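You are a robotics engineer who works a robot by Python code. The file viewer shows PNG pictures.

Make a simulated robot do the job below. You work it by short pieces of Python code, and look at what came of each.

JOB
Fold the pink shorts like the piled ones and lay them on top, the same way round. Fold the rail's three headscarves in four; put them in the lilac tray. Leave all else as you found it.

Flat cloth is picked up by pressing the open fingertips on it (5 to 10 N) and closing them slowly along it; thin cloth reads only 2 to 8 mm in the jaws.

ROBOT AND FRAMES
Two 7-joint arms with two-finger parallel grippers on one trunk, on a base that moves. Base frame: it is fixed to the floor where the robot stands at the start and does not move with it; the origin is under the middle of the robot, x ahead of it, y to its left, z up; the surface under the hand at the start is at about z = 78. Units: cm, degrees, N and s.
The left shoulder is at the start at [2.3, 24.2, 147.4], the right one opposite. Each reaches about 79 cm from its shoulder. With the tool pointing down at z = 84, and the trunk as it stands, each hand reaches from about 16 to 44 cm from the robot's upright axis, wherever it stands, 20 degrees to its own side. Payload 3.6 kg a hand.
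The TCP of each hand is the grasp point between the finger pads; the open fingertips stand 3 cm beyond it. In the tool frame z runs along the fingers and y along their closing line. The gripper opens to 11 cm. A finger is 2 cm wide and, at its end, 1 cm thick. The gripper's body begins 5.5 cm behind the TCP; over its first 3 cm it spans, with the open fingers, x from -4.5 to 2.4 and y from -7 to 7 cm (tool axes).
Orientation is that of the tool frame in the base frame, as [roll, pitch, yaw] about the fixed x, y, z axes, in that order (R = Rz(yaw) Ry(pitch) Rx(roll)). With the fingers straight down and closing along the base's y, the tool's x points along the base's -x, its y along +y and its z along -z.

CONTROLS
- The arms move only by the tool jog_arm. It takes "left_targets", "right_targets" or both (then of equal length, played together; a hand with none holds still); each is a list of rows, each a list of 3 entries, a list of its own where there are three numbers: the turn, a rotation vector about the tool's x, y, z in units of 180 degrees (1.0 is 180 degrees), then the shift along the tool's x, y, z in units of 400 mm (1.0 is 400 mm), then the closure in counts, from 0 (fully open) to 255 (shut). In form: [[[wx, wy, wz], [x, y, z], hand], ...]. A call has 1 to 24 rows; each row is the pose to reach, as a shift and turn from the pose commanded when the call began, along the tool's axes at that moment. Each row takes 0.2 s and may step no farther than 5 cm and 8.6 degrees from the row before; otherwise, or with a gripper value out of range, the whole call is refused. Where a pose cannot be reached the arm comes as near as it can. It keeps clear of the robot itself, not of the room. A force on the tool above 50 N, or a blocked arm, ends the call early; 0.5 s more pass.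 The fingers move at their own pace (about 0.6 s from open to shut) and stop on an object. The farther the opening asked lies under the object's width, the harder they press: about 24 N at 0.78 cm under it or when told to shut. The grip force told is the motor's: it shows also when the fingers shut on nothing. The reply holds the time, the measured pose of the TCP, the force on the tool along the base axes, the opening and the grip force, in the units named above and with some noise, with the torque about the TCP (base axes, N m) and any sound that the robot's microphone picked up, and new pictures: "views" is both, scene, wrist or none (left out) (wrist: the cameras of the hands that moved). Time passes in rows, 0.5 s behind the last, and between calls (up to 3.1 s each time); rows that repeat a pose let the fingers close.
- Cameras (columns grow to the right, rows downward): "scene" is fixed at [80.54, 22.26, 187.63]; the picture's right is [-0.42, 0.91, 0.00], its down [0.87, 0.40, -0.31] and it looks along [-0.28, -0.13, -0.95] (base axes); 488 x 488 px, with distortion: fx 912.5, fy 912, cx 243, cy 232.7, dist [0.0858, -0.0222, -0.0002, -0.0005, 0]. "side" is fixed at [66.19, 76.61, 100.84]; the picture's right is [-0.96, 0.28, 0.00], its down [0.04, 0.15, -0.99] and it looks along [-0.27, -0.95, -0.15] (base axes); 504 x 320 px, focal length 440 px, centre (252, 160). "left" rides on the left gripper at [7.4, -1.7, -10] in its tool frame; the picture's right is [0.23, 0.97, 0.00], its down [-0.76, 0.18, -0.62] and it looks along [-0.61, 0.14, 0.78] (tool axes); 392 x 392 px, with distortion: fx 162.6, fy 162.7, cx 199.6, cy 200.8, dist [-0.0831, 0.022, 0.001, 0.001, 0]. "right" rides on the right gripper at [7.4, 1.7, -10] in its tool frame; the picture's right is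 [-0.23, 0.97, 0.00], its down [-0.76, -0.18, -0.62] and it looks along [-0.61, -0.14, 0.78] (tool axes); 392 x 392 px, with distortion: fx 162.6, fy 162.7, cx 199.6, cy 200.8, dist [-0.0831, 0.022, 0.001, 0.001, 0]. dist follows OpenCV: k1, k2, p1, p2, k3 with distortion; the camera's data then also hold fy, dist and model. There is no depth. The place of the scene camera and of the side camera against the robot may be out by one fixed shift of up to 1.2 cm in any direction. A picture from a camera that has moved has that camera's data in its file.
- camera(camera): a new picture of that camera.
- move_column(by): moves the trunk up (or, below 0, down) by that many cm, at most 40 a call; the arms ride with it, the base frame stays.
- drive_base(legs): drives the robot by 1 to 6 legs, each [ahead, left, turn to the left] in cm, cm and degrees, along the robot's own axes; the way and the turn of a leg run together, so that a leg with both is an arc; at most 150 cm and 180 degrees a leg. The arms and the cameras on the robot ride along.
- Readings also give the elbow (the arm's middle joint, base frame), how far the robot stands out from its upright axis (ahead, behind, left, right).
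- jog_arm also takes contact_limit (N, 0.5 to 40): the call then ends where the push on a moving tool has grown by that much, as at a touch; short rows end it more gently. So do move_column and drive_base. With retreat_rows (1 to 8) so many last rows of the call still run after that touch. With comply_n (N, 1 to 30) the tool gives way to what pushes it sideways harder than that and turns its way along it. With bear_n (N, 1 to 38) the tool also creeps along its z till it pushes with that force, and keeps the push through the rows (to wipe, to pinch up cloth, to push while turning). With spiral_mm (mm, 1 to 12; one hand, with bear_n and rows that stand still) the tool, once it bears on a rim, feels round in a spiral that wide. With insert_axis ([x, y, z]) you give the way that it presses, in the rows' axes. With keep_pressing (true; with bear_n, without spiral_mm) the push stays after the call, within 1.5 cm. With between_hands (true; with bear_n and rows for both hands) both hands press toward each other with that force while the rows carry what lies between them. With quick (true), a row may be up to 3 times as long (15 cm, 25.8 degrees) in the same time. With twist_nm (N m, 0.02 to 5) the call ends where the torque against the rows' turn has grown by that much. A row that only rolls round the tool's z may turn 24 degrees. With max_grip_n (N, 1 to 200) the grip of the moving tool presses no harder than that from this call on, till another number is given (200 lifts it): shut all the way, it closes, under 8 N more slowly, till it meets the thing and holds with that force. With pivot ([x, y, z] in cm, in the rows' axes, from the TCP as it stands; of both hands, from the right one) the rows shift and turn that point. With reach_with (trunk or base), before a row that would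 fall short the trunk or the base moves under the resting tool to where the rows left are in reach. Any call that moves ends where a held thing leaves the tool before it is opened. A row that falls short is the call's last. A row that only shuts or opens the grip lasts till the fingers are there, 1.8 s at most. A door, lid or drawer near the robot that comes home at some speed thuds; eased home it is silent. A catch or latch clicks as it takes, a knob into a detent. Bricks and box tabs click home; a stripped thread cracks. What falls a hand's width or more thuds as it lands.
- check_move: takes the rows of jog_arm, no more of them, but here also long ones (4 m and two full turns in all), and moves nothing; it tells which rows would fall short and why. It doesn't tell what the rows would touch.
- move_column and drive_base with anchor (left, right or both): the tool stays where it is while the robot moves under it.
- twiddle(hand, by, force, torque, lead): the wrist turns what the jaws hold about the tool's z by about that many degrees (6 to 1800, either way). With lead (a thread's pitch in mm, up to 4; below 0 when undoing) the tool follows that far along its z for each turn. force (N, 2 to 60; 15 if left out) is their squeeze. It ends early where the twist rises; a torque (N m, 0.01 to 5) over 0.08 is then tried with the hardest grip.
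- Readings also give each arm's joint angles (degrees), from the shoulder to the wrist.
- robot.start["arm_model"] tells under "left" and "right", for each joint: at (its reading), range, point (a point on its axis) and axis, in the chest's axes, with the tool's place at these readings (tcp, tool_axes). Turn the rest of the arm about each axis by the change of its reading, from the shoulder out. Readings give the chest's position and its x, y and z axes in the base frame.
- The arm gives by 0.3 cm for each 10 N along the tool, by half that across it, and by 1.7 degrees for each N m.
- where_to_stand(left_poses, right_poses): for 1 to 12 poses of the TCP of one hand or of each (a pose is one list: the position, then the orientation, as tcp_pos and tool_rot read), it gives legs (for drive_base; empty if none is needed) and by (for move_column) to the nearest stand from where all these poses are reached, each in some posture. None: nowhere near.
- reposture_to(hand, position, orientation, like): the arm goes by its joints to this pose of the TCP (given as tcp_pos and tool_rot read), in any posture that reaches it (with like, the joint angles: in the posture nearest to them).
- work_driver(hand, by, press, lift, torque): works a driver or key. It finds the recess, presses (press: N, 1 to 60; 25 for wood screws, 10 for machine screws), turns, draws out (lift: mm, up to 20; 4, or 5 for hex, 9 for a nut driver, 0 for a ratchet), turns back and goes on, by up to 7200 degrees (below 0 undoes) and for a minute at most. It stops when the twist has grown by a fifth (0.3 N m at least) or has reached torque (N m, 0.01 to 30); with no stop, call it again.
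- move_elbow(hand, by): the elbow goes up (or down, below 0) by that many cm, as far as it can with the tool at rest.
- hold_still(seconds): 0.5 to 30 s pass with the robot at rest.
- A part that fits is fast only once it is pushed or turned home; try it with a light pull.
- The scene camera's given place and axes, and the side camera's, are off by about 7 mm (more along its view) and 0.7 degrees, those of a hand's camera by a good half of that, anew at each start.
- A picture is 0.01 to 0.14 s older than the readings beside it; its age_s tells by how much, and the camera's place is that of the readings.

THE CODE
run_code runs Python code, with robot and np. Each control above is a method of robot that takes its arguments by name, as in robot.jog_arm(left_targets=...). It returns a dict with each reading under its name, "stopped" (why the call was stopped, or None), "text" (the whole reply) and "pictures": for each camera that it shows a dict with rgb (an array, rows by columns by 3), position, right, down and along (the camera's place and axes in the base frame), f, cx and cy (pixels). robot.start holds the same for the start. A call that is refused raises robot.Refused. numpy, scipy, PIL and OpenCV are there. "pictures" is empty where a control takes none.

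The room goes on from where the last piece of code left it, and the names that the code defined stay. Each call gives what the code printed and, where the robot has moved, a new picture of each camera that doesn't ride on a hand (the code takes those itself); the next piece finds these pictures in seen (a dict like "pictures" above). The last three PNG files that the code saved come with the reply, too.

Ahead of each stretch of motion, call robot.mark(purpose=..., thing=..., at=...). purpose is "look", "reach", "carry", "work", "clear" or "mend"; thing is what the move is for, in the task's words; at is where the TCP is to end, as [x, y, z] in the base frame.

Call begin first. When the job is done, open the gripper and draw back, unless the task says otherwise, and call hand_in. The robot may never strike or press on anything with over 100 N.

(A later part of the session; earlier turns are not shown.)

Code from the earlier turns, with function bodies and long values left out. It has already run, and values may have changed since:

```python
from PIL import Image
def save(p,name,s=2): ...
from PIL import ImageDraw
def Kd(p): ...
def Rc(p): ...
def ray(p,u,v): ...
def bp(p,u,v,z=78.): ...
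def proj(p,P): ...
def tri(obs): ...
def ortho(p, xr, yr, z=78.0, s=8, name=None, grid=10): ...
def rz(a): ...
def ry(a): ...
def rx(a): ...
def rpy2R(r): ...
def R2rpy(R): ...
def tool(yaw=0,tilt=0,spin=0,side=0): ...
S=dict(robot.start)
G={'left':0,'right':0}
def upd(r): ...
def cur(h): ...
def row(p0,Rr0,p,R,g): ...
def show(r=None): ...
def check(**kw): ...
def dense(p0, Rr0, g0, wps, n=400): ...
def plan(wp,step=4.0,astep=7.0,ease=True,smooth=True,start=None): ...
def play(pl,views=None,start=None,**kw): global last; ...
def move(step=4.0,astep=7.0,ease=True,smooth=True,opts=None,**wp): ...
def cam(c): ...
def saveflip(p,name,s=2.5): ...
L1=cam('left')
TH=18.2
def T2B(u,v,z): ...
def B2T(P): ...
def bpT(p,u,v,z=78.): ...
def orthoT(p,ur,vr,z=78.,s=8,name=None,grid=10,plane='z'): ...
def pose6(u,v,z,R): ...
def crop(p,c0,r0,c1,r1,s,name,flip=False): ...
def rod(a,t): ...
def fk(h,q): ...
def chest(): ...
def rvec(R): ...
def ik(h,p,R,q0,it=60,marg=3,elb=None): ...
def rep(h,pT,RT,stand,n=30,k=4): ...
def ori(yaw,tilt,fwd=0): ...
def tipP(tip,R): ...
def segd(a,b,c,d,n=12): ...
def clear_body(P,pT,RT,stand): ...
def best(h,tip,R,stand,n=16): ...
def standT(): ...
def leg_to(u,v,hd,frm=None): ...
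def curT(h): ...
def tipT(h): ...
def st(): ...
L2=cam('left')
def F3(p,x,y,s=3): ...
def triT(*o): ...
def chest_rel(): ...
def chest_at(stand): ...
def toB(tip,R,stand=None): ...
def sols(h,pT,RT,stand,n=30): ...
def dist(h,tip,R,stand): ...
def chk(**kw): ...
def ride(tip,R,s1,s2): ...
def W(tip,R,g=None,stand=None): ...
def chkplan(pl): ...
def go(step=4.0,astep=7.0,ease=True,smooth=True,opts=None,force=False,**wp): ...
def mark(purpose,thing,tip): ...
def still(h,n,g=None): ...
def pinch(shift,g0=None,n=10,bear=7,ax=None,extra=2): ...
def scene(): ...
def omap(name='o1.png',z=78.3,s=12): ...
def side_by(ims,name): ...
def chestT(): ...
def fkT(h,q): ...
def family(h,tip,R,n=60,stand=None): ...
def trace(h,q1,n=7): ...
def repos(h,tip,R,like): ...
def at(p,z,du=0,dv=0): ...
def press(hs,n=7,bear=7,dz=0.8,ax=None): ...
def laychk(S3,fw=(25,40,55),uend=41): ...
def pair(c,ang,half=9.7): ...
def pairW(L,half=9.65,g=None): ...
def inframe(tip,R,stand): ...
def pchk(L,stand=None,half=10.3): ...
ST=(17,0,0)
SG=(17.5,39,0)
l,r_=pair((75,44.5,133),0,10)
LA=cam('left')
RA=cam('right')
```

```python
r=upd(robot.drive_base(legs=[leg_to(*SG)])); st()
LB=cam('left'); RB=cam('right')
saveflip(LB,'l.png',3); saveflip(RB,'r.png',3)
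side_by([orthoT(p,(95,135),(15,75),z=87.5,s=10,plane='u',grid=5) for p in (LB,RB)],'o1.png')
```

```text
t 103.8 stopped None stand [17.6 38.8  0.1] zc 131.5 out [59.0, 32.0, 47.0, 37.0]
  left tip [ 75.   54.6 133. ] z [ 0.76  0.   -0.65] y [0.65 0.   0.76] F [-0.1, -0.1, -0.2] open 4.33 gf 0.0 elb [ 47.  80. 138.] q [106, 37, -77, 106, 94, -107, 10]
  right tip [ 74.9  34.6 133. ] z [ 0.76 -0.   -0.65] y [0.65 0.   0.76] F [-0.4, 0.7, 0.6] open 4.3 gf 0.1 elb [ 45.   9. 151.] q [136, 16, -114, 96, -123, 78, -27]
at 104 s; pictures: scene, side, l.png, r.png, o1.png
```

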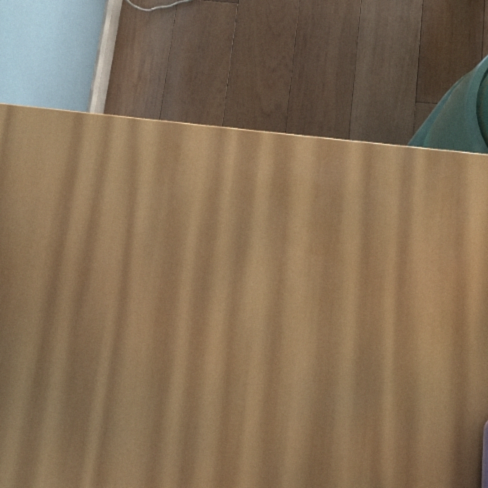

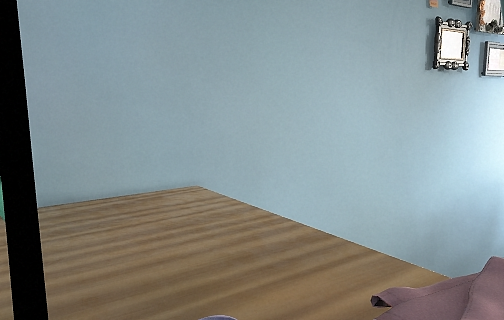

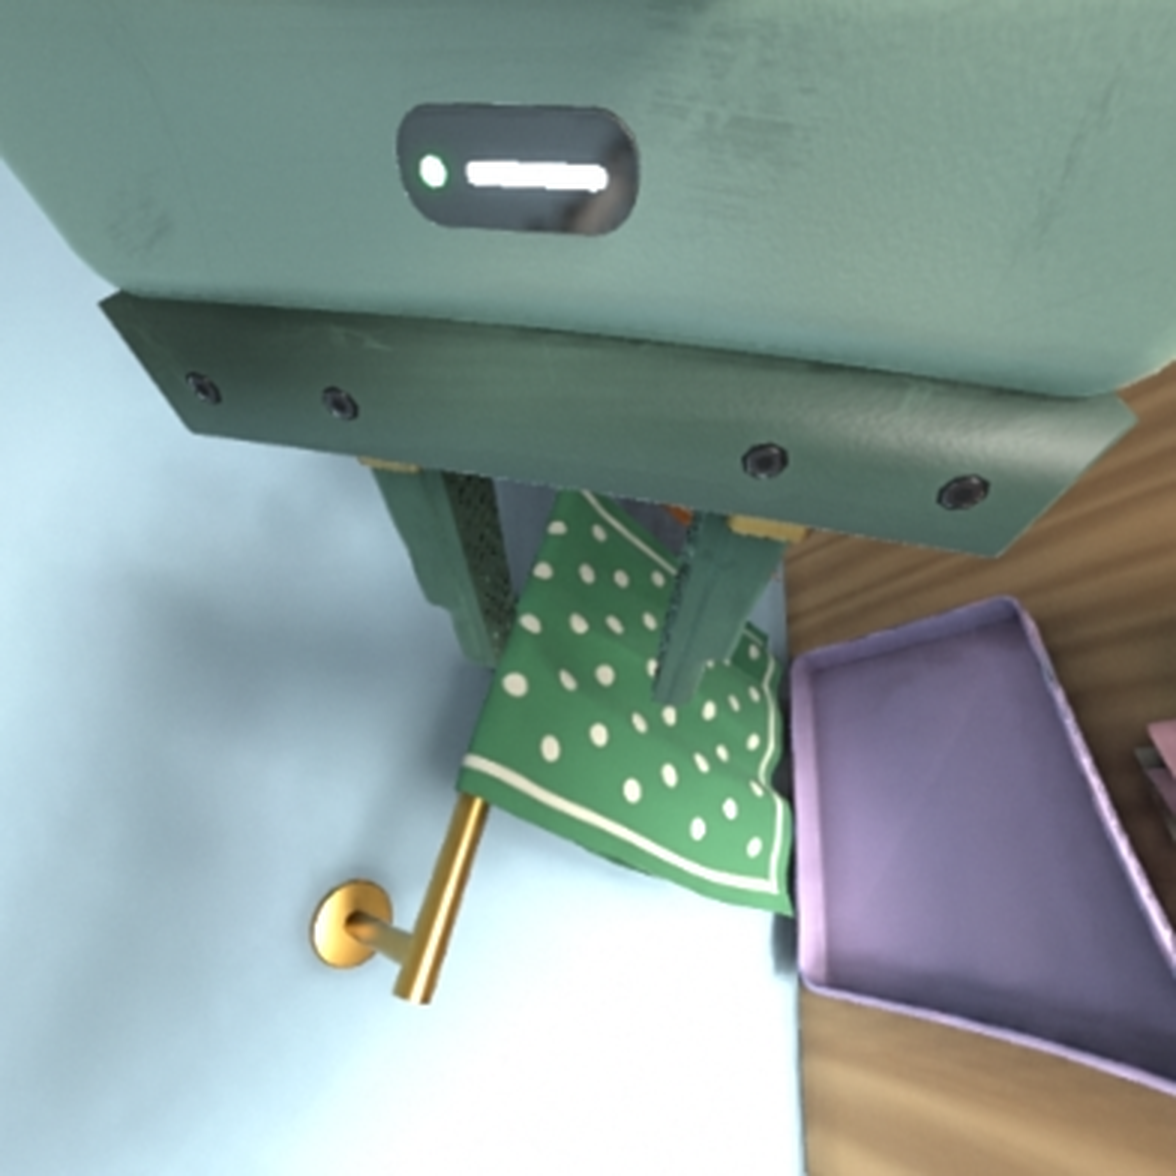

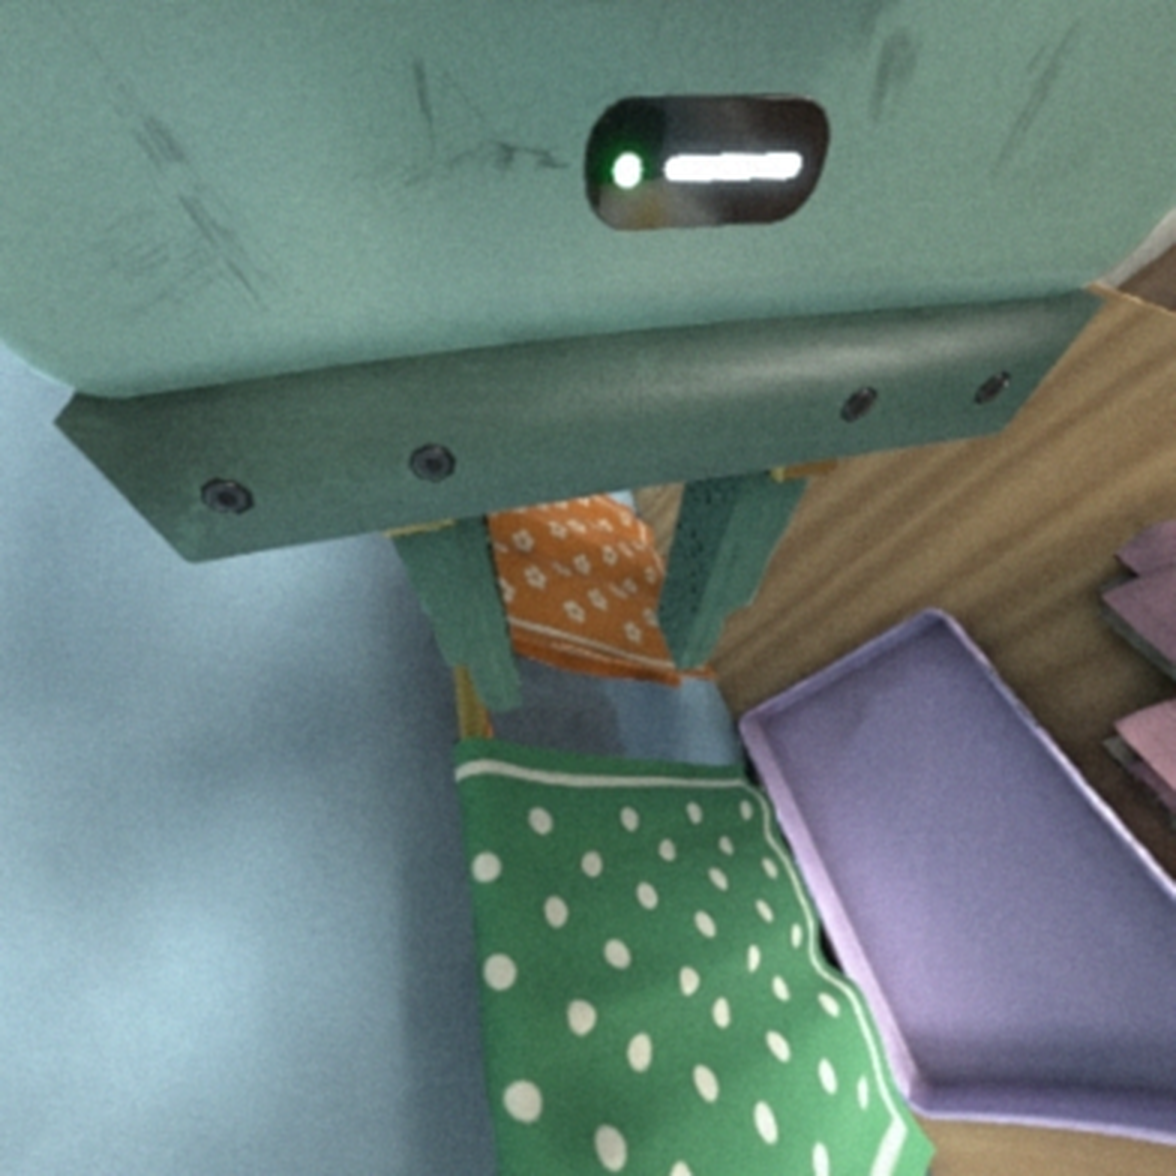

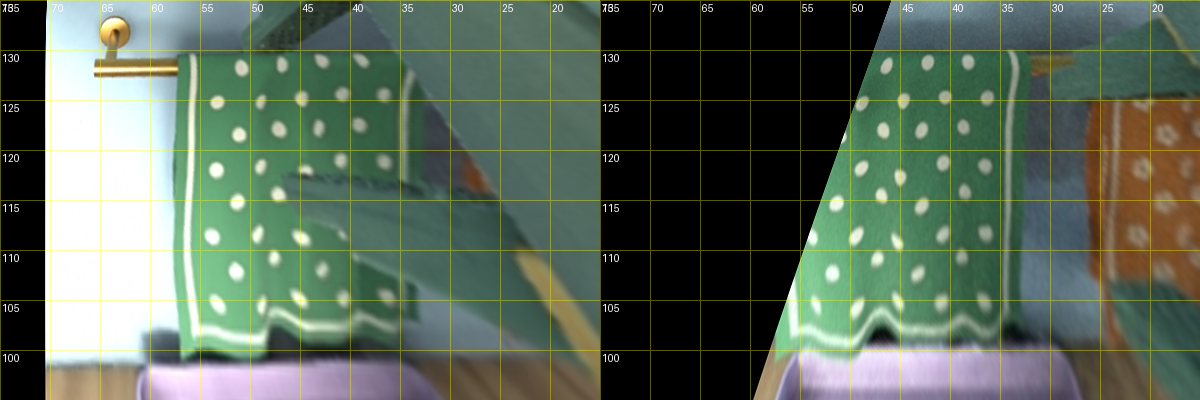

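```python
print('rail end',triT(F3(LA,246,759,2.5),F3(LB,412,999),F3(L2,109,386)))
print('rail at scarf L',triT(F3(LA,286,673,2.5),F3(LB,474,798)))
print('rail at scarf R',triT(F3(RA,287,706,2.5),F3(RB,476,738)))
print('dot top1',triT(F3(LA,316,613,2.5),F3(LB,515,684),F3(RA,267,914,2.5),F3(RB,523,1101)))
print('dots',triT(F3(LB,530,623),F3(RB,523,1101),F3(RA,267,914,2.5),F3(LA,331,578,2.5)),triT(F3(LB,543,570),F3(RB,499,971),F3(RA,269,846,2.5)),triT(F3(LB,557,527),F3(RB,486,867),F3(RA,273,786,2.5)))
print('BL',triT(F3(LA,487,740,2.5),F3(LB,793,915),F3(RA,541,944,2.5),F3(RB,936,1152)))
print('BR',triT(F3(LA,516,569,2.5),F3(LB,766,633),F3(RA,486,702,2.5)))
print('orange BL',triT(F3(LA,538,526,2.5),F3(RB,714,678),F3(RA,487,636,2.5)),'back',triT(F3(LA,517,519,2.5),F3(RB,679,687)),[ (lambda r_,o:(o+r_*(u-o[0])/r_[0]).round(1))(rz(-TH)@ray(*F3(RB,679,687)),B2T(RB['position'])) for u in(88.5,89.5,90.5)])
print('orange top',triT(F3(RA,290,629,2.5),F3(L1,1120,513)))
# rail axis from its line in four pictures
def plane(p,a,b,s):
    n=np.cross(ray(*F3(p,*a,s)),ray(*F3(p,*b,s))); n=rz(-TH)@n/np.linalg.norm(n); return n,B2T(p['position'])
PL=[plane(LA,(246,759),(286,673),2.5),plane(LB,(412,999),(474,798),3),plane(RA,(287,706),(290,629),2.5),plane(L2,(109,386),(155,389),3)]
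Vs=[61,61,28,62]
A=np.array([[n[0],n[2]] for n,o in PL]); b=np.array([n@o-n[1]*v for (n,o),v in zip(PL,Vs)]); x=np.linalg.lstsq(A,b,rcond=None)[0]; print(x,A@x-b)
for p,a,b_ in [(LB,(394,995),(431,1003)),(LB,(460,796),(488,802))]:
    r1,r2=ray(*F3(p,*a)),ray(*F3(p,*b_)); print('dia',np.arccos(r1@r2)*np.linalg.norm(T2B(88,62,128)-p['position']))
```

```text
rail end (array([ 88.5,  65.7, 127.4]), array([0.22, 0.19, 0.07]))
rail at scarf L (array([ 88.9,  57.2, 127.6]), array([0.21, 0.21]))
rail at scarf R (array([ 89.3,  31.2, 127.2]), array([0.2, 0.2]))
dot top1 (array([ 93.7,  48.3, 125.4]), array([1.84, 0.4 , 0.82, 1.2 ]))
dots (array([ 88.2,  46.4, 128. ]), array([0.26, 0.11, 0.22, 0.06])) (array([ 88.3,  42.2, 128.3]), array([0.25, 0.07, 0.26])) (array([ 88.4,  38. , 128.3]), array([0.27, 0.1 , 0.24]))
BL (array([86.9, 57. , 99.9]), array([0.23, 0.1 , 0.17, 0.3 ]))
BR (array([ 87.8,  32.7, 102.3]), array([0.16, 0.35, 0.39]))
orange BL (array([ 87.7,  24. , 100.2]), array([0.23, 0.17, 0.31])) back (array([ 89.8,  24. , 103.6]), array([0.27, 0.27])) [array([ 88.5,  25.4, 106. ]), array([ 89.5,  24.6, 104.3]), array([ 90.5,  23.9, 102.7])]
orange top (array([ 35.5,  31.8, 137.4]), array([9.62, 9.62]))
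[ 88.74398365 127.48493712] [-0.15924705  0.16849796 -0.12949906  0.12637358]
dia 1.5741044035843859
dia 1.433153759115745
at 104 s; pictures: none, as the robot has not moved
```

```python
RAIL=np.array([88.9,0,127.45]); FW=65; Rr_=ori(-90,0,FW); zt=Rr_[:,2]; yt=Rr_[:,1]
def railtip(v,d,s=0): return RAIL+np.array([0,v,0])+d*zt+s*yt
go(step=3,left=[W(railtip(55.2,-7),Rr_),W(railtip(55.2,-3),Rr_)],right=[W(railtip(34.2,-7),Rr_),W(railtip(34.2,-3),Rr_)]); st()
LC=cam('left'); RC=cam('right')
def overlay(p,pts,name,box=(110,60,300,250),s=5):
    c0,r0,c1,r1=box; im=Image.fromarray(np.ascontiguousarray(p['rgb'][r0:r1,c0:c1][::-1,::-1])).resize(((c1-c0)*s,(r1-r0)*s),Image.BICUBIC); d=ImageDraw.Draw(im)
    for P,col in pts:
        u,v=proj(p,[T2B(*P)])[0]; x=(c1-0.5-u)*s; y=(r1-0.5-v)*s; d.ellipse([x-2,y-2,x+2,y+2],fill=col)
    im.save(name)
def railpts(h,v0,v1):
    t=tipT(h); R=curT(h)[1]; o=S[h+'_opening']/2
    return [(RAIL+np.array([0,v,0]),'red') for v in np.arange(v0,v1,1.)]+[(t+a*o*R[:,1]+b*R[:,0],'yellow') for a in(-1,1) for b in(-1,1)]
overlay(LC,railpts('left',50,67),'l.png',box=(110,20,300,250),s=4); overlay(RC,railpts('right',22,42),'r.png',box=(110,20,300,250),s=4)
```

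```text
t 106.1 stopped None stand [17.7 38.8  0.1] zc 131.51 out [70.0, 32.0, 46.0, 35.0]
  left tip [ 86.2  55.3 128.6] z [ 0.91 -0.   -0.42] y [ 0.42 -0.    0.91] F [0.3, 0.1, -0.4] open 4.33 gf 0.1 elb [ 49.  78. 132.] q [93, 33, -78, 92, 57, -81, -3]
  right tip [ 86.3  34.2 128.7] z [ 0.91  0.   -0.42] y [0.42 0.   0.91] F [-0.6, 0.6, 0.5] open 4.3 gf 0.0 elb [ 50.  11. 145.] q [122, 11, -120, 82, -146, 64, -14]
at 106 s; pictures: scene, side, l.png, r.png
```

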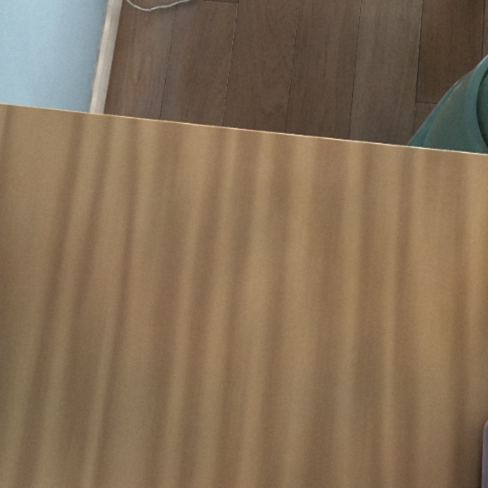

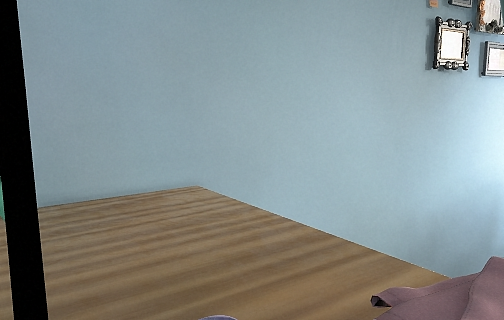

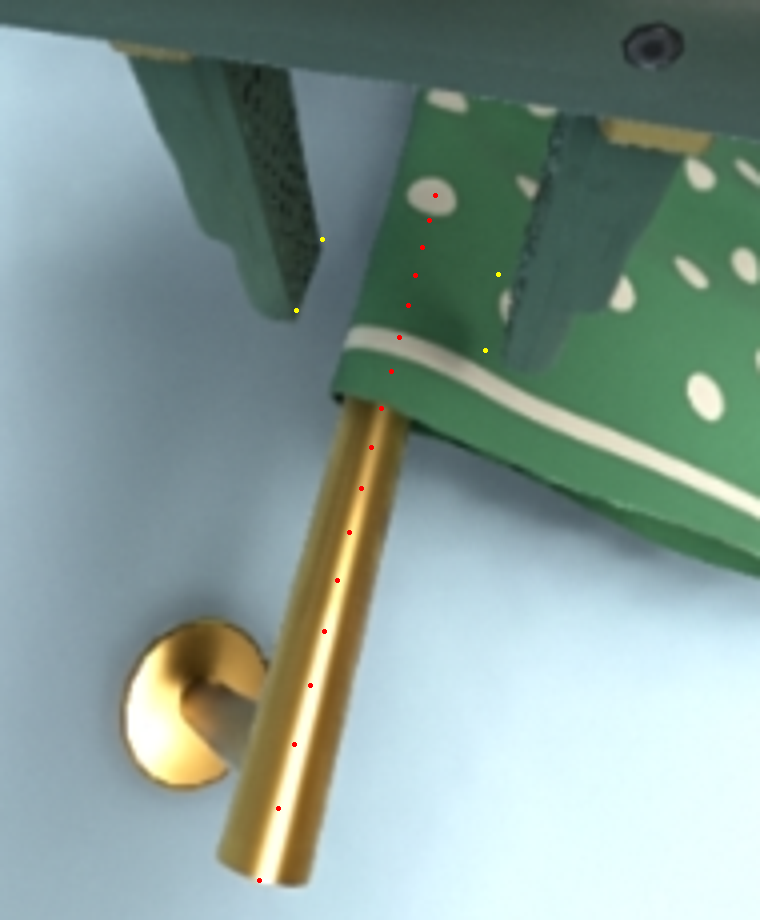

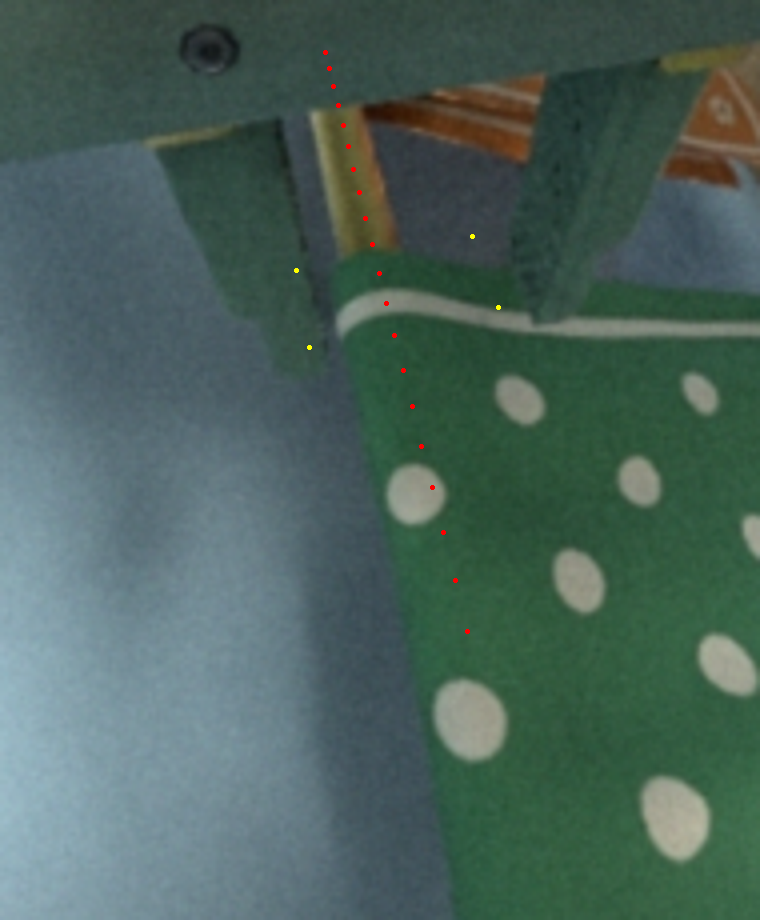

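```python
go(step=1.5,left=[W(railtip(55.1,-1.5,0.3),Rr_),W(railtip(55.1,0.8,0.3),Rr_)],right=[W(railtip(33.7,-1.5,0.7),Rr_),W(railtip(33.7,0.8,0.7),Rr_)],opts=dict(contact_limit=6)); st()
mark('work','green headscarf',(86,44.5,129))
r=upd(robot.jog_arm(left_targets=still('left',2,255),right_targets=still('right',2,255),max_grip_n=8)); G['left']=G['right']=255; st()
LC=cam('left'); RC=cam('right')
overlay(LC,railpts('left',57,67),'l.png',box=(110,20,300,250),s=4); overlay(RC,railpts('right',22,32),'r.png',box=(110,20,300,250),s=4)
```

```text
t 108.3 stopped None stand [17.7 38.8  0.1] zc 131.51 out [74.0, 32.0, 44.0, 34.0]
  left tip [ 89.8  55.1 127.4] z [ 0.91 -0.   -0.42] y [ 0.42 -0.    0.91] F [0.1, 0.1, -0.2] open 4.33 gf 0.0 elb [ 50.  76. 131.] q [92, 29, -78, 82, 54, -74, -8]
  right tip [ 89.9  33.7 127.8] z [ 0.9  -0.   -0.43] y [0.43 0.   0.9 ] F [0.2, 0.7, 0.6] open 4.3 gf 0.0 elb [ 51.  13. 143.] q [117, 9, -119, 72, -144, 59, -18]
t 110.6 stopped None stand [17.6 38.8  0.1] zc 131.51 out [73.0, 32.0, 44.0, 34.0]
  left tip [ 89.8  55.  127.5] z [ 0.91 -0.   -0.42] y [0.42 0.   0.91] F [1.0, 0.7, 2.0] open 2.14 gf 6.6 elb [ 50.  76. 131.] q [92, 29, -78, 82, 54, -74, -8]
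  right tip [ 89.8  33.7 127.6] z [ 0.9  -0.   -0.43] y [ 0.43 -0.    0.9 ] F [-2.8, -0.4, 0.3] open 2.16 gf 6.3 elb [ 51.  13. 143.] q [117, 9, -119, 72, -144, 60, -17]
at 111 s; pictures: scene, side, l.png, r.png
```

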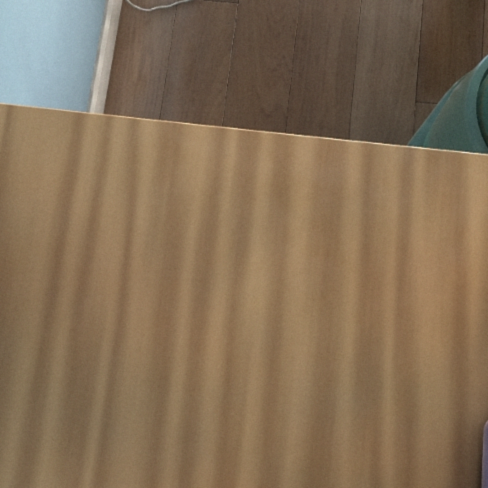

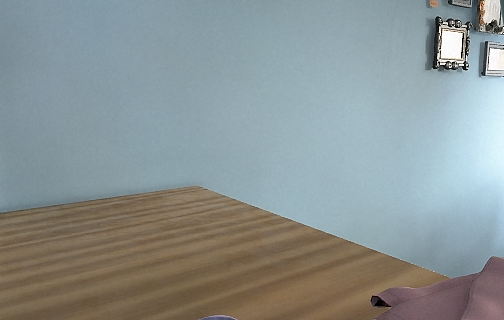

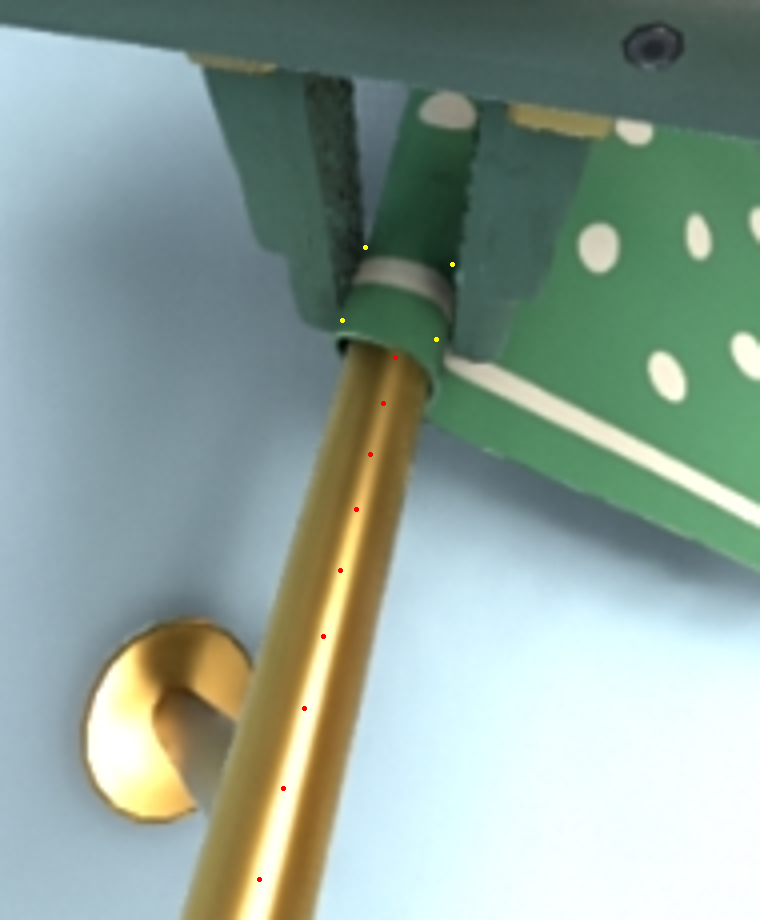

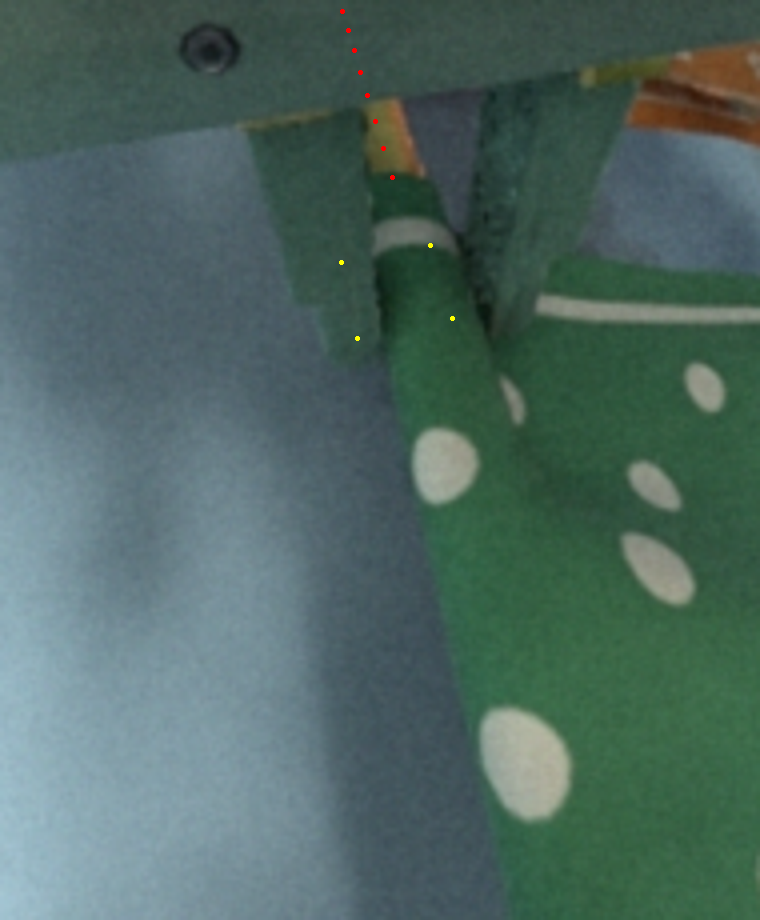

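```python
def slide_off(mg=10):
    ds=list(-np.cumsum([0.2,0.2,0.2]+[0.11]*15+[0.15,0.2,0.2,0.2]))
    rows=[[[0,0,0],[0,0,float(d/40)],255] for d in ds]
    return upd(robot.jog_arm(left_targets=rows,right_targets=rows,max_grip_n=mg))
r=slide_off(); st()
LC=cam('left'); RC=cam('right')
overlay(LC,[],'l.png',box=(110,20,300,250),s=4); overlay(RC,[],'r.png',box=(110,20,300,250),s=4)
```

```text
t 115.9 stopped None stand [17.7 38.8  0.1] zc 131.63 out [70.0, 32.0, 45.0, 35.0]
  left tip [ 87.1  55.  128.7] z [ 0.9  -0.   -0.43] y [0.43 0.   0.9 ] F [0.5, 0.1, 0.0] open 0.29 gf 9.5 elb [ 50.  77. 132.] q [93, 32, -78, 90, 57, -79, -4]
  right tip [ 87.2  33.6 129.1] z [ 0.91 -0.   -0.42] y [ 0.42 -0.    0.91] F [0.1, 0.0, 0.2] open 0.27 gf 8.7 elb [ 50.  11. 145.] q [121, 11, -119, 80, -146, 64, -15]
at 116 s; pictures: scene, side, l.png, r.png
```

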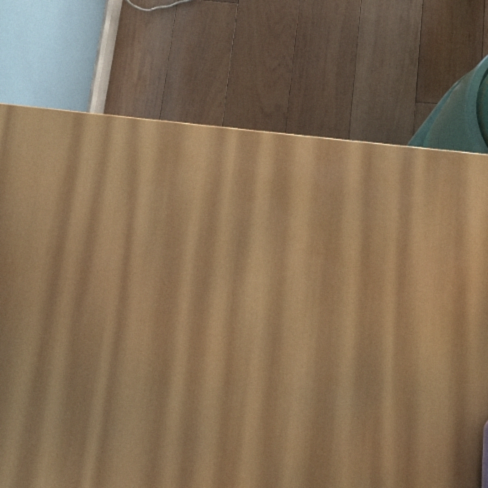

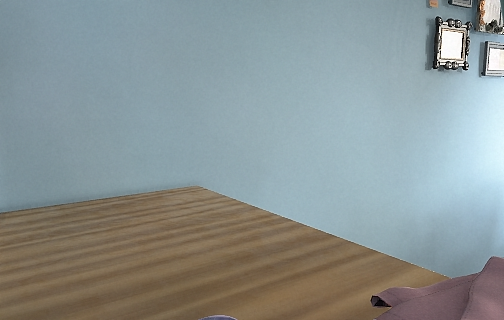

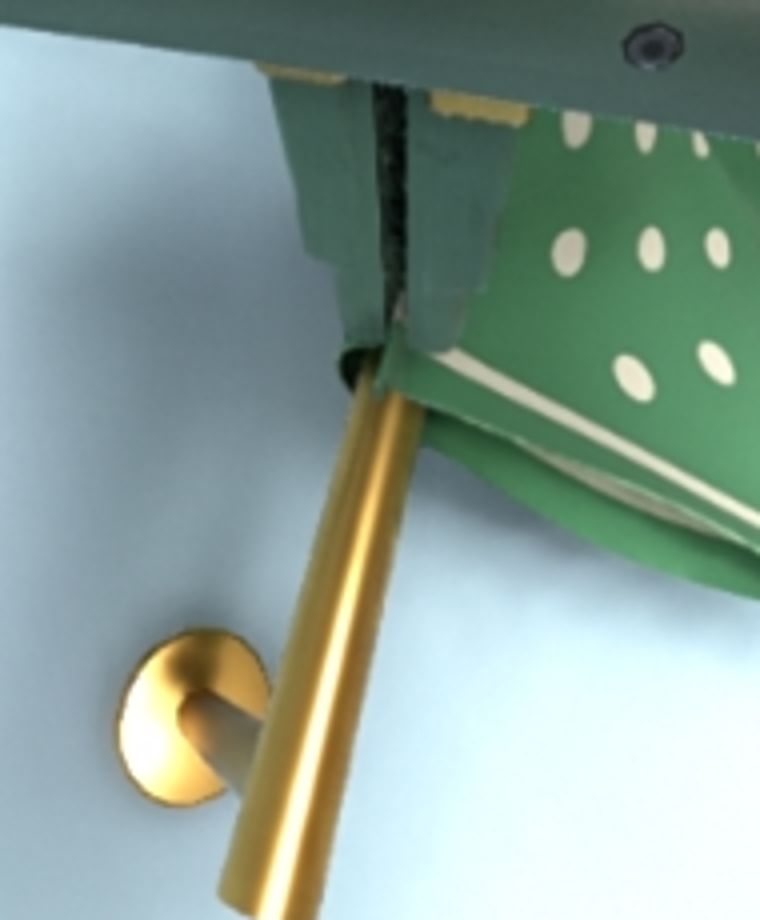

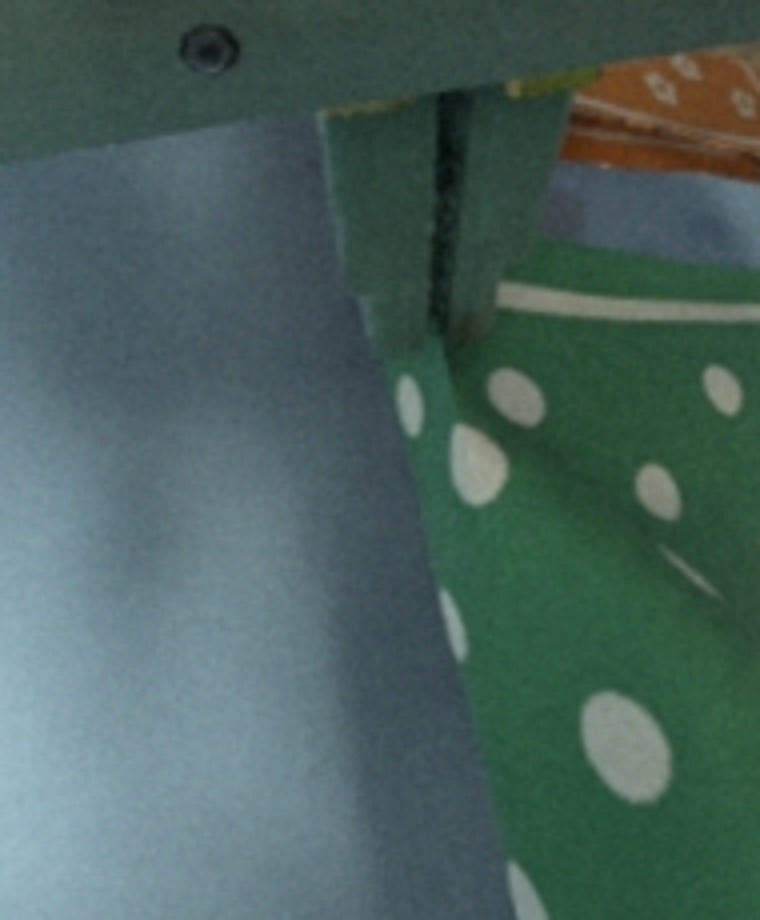

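```python
mark('carry','green headscarf',(70,44.5,143))
VL,VR=55.0,33.8
go(step=1.5,left=[W((82,VL,133),ori(-90,0,60))],right=[W((82,VR,133.2),ori(-90,0,60))],opts=dict(contact_limit=6)); st()
LC=cam('left'); RC=cam('right'); saveflip(LC,'l.png',2); saveflip(RC,'r.png',2)
```

```text
t 119.7 stopped None stand [17.7 38.8  0.1] zc 131.63 out [65.0, 32.0, 47.0, 36.0]
  left tip [ 82.  55. 133.] z [ 0.87 -0.   -0.49] y [ 0.49 -0.    0.87] F [0.3, 0.0, -0.1] open 0.29 gf 8.7 elb [ 49.  79. 135.] q [99, 35, -75, 98, 72, -93, 0]
  right tip [ 82.   33.8 133.3] z [ 0.87 -0.   -0.5 ] y [0.5  0.   0.87] F [-0.2, 0.7, 0.2] open 0.27 gf 9.0 elb [ 47.  10. 149.] q [130, 14, -116, 88, -135, 70, -22]
at 120 s; pictures: scene, side, l.png, r.png
```

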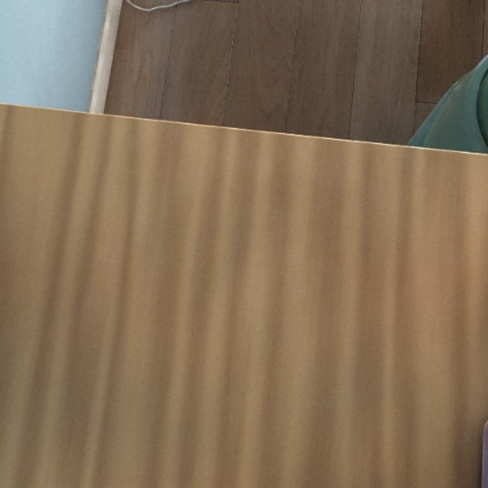

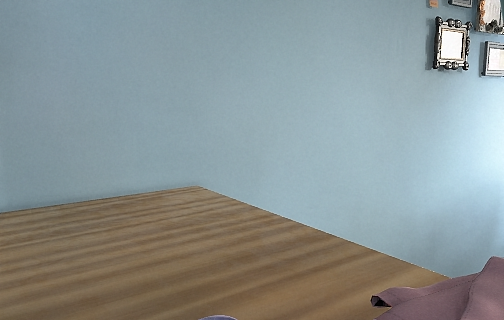

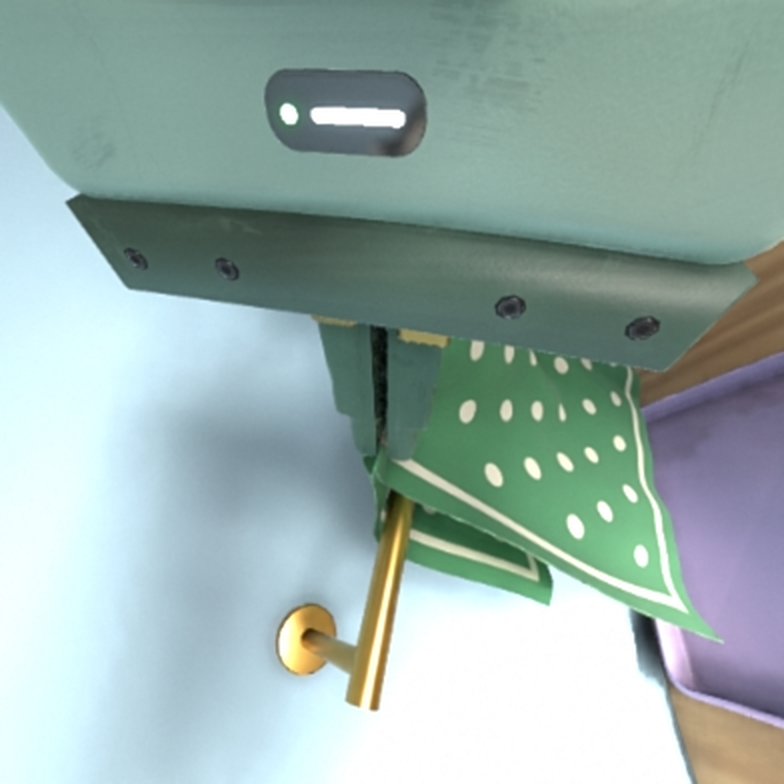

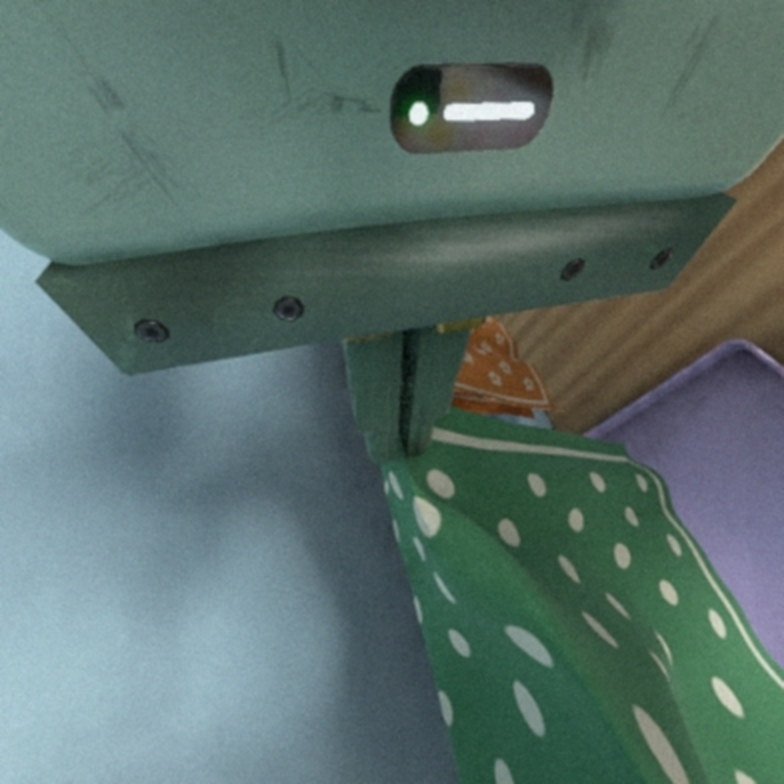

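```python
def pW(L,half,g=None): return pairW(L,half,g)
HALF=10.85
go(step=2.2,**pW([((71,44.4,142),0,50),((65,44.4,141),0,42)],HALF)); st()
LC=cam('left'); RC=cam('right'); saveflip(LC,'l.png',2); saveflip(RC,'r.png',2)
def rf(x,y,z,s): return tuple(np.array([s[0],s[1],0])+rz(s[2])@np.array([x,y,z]))
for ST in [(16,9,-14)]:
  h=ST[2]
  for y in (9,11):
   for xe,f in ((33,28),(35,30)):
    print(y,xe,f,pchk([(rf(50,y,113,ST),h,30),(rf(xe+27,y,104,ST),h,33),(rf(xe+13,y,91,ST),h,30),(rf(xe,y,79,ST),h,f),(rf(xe-3,y,82,ST),h,f-6),(rf(xe+6,y,90,ST),h-45,0),(rf(xe+12.5,y,84,ST),h-90,0),(rf(xe+12.5,y,77.5,ST),h-90,0),(rf(xe+12.5,y,93,ST),h-90,0),(rf(xe+12.5,y,95,ST),h-45,5),(rf(xe+15,y,97,ST),h,15)],ST,HALF)[:420])
```

```text
t 123.8 stopped None stand [17.7 38.8  0.1] zc 131.51 out [48.0, 32.0, 48.0, 39.0]
  left tip [ 65.   55.2 141. ] z [ 0.67  0.   -0.74] y [0.74 0.01 0.67] F [0.2, 0.0, -0.3] open 0.29 gf 9.1 elb [ 43.  81. 146.] q [126, 39, -78, 109, 127, -121, 21]
  right tip [ 64.9  33.7 141. ] z [ 0.67 -0.   -0.74] y [ 0.74 -0.    0.67] F [-0.5, 0.7, 0.4] open 0.27 gf 8.5 elb [ 39.   7. 156.] q [150, 20, -107, 101, -106, 91, -40]
9 33 28 left hand would fall short: row 8, 9 (row 8: the arm is stretched; short by 6.0 cm and 0.0 degrees; another posture of the arm reaches the last pose; with reach_with the robot looks for a place from which the rows are in reach)
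right hand would fall short: row 4 (row 4: joint 3, 5 at its end (1 is at the shoulder); short by 2.2 cm and 0.0 degrees; another posture of the arm reaches the last pose; with reach_with the 
9 35 30 left hand would fall short: row 7, 8, 9 (row 7: the arm is stretched; short by 1.6 cm and 5.0 degrees; another posture of the arm reaches the last pose; with reach_with the robot looks for a place from which the rows are in reach)
right hand would fall short: row 4 (row 4: joint 3, 5 at its end (1 is at the shoulder); short by 2.3 cm and 0.0 degrees; another posture of the arm reaches the last pose; with reach_with t
11 33 28 left hand would fall short: row 8, 9 (row 8: the arm is stretched; short by 4.9 cm and 0.0 degrees; another posture of the arm reaches the last pose; with reach_with the robot looks for a place from which the rows are in reach)
11 35 30 left hand would fall short: row 7, 8, 9 (row 7: the arm is stretched; short by 1.2 cm and 4.0 degrees; another posture of the arm reaches the last pose; with reach_with the robot looks for a place from which the rows are in reach)
at 125 s; pictures: scene, side, l.png, r.png
```

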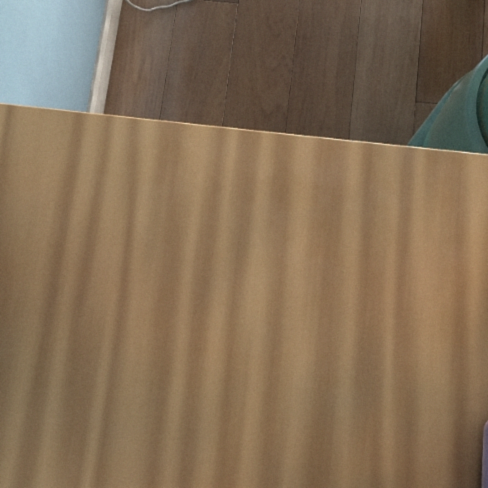

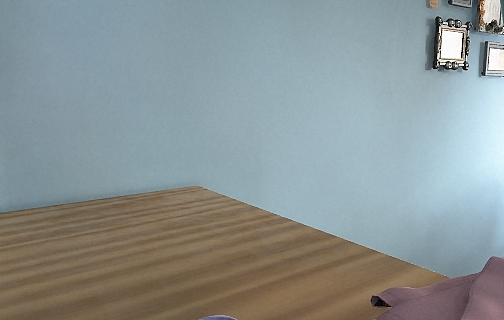

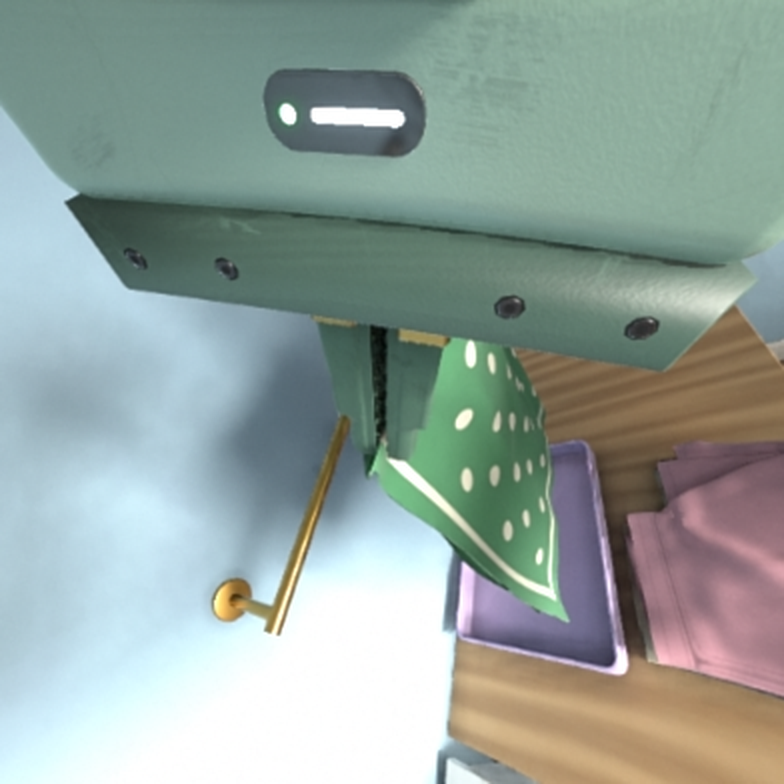

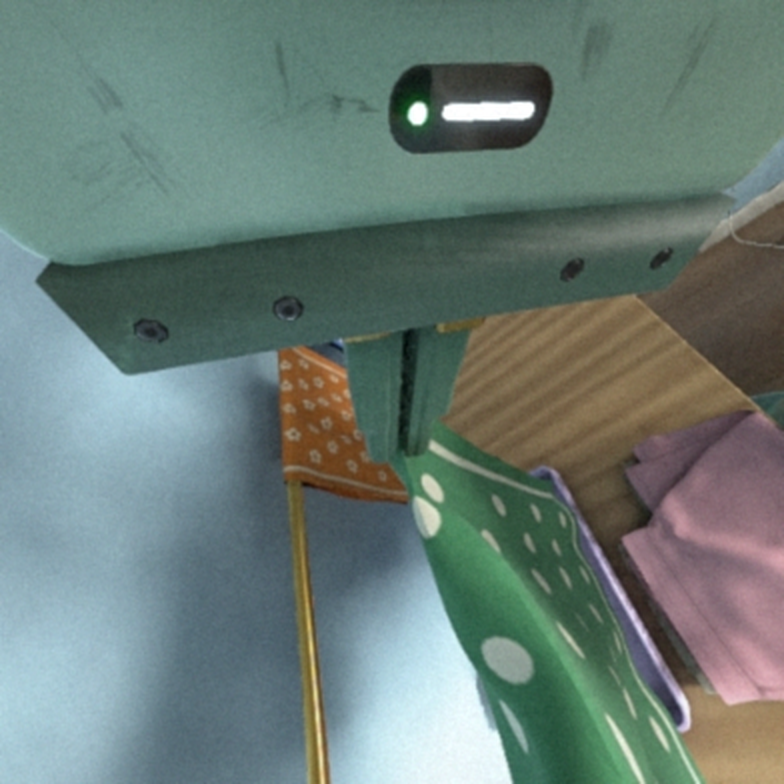

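```python
mark('carry','green headscarf',(49,0,82))
r=upd(robot.move_column(by=-8)); st()
def cyc(ST,y,xe,f,ft=0):
    h=ST[2]
    return pchk([(rf(50,y,113,ST),h,30),(rf(xe+27,y,104,ST),h,33),(rf(xe+13,y,91,ST),h,30),(rf(xe,y,79,ST),h,f),(rf(xe-2.5,y,82,ST),h,f-8),(rf(xe+6,y,90,ST),h-45,0),(rf(xe+12.5,y,84,ST),h-90,0),(rf(xe+12.5,y,77.5,ST),h-90,0),(rf(xe+12.5,y,93,ST),h-90,0),(rf(xe+12.5,y,95,ST),h-45,5),(rf(xe+15,y,97,ST),h,15)],ST,10.8)
ST=(16,9,-14)
for y in (8,11):
   for xe,f in ((32,22),(33,28),(35,30)):
    print(y,xe,f,' | '.join(t[:95] for t in cyc(ST,y,xe,f).split('\n')))
```

```text
t 127.2 stopped None stand [17.7 38.8  0.1] zc 123.51 out [48.0, 32.0, 48.0, 39.0]
  left tip [ 64.9  55.1 133.2] z [ 0.66  0.   -0.75] y [0.75 0.01 0.66] F [0.2, -0.1, -0.2] open 0.29 gf 9.2 elb [ 42.  81. 141.] q [139, 41, -88, 112, 129, -113, 18]
  right tip [ 64.9  33.5 133.2] z [ 0.67  0.   -0.74] y [ 0.74 -0.    0.67] F [-0.7, 0.5, 0.1] open 0.27 gf 8.2 elb [ 42.   6. 147.] q [150, 22, -102, 103, -110, 97, -39]
8 32 22 every row is in reach
8 33 28 every row is in reach
8 35 30 every row is in reach
11 32 22 every row is in reach
11 33 28 every row is in reach
11 35 30 every row is in reach
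at 128 s; pictures: scene, side
```

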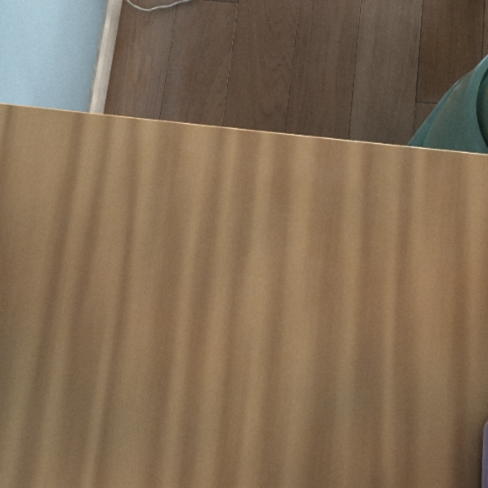

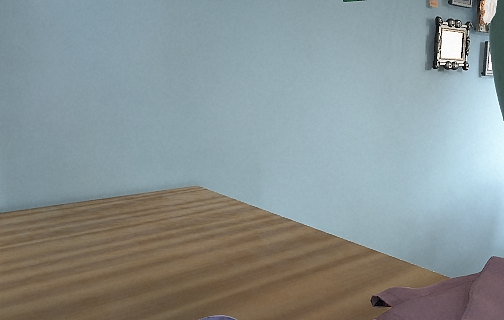

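```python
r=upd(robot.drive_base(legs=[leg_to(*ST)])); st()
s=standT(); h=s[2]
go(step=3,**pW([(rf(56,8,120,s),h,36),(rf(61,8,108,s),h,33)],HALF)); st()
save(cam('side'),'s.png',2); LC=cam('left'); saveflip(LC,'l.png',2); sdn=cam('side'); scn=scene()
```

```text
t 130.7 stopped None stand [ 15.8   8.  -14.5] zc 123.46 out [48.0, 32.0, 48.0, 39.0]
  left tip [ 65.6  11.5 133.1] z [ 0.65 -0.17 -0.74] y [ 0.72 -0.18  0.67] F [-0.2, -0.3, -0.3] open 0.29 gf 8.9 elb [ 50.  43. 141.] q [139, 41, -88, 112, 128, -113, 19]
  right tip [ 60.2  -9.4 133. ] z [ 0.65 -0.17 -0.74] y [ 0.72 -0.19  0.67] F [-0.4, 0.2, 0.4] open 0.27 gf 8.4 elb [ 31. -30. 147.] q [150, 22, -102, 103, -110, 97, -39]
t 133.6 stopped None stand [ 15.8   8.  -14.5] zc 123.47 out [62.0, 32.0, 49.0, 34.0]
  left tip [ 79.5  11.1 108. ] z [ 0.53 -0.14 -0.84] y [ 0.81 -0.21  0.55] F [-0.1, 0.1, -0.2] open 0.29 gf 8.4 elb [ 57.  41. 125.] q [101, 40, -91, 99, 91, -89, -1]
  right tip [ 74.1  -9.9 108. ] z [ 0.53 -0.14 -0.84] y [ 0.81 -0.21  0.55] F [0.0, 0.5, 0.0] open 0.27 gf 8.5 elb [ 43. -27. 133.] q [117, 11, -113, 85, -122, 76, -32]
at 135 s; pictures: scene, side, s.png, l.png
```

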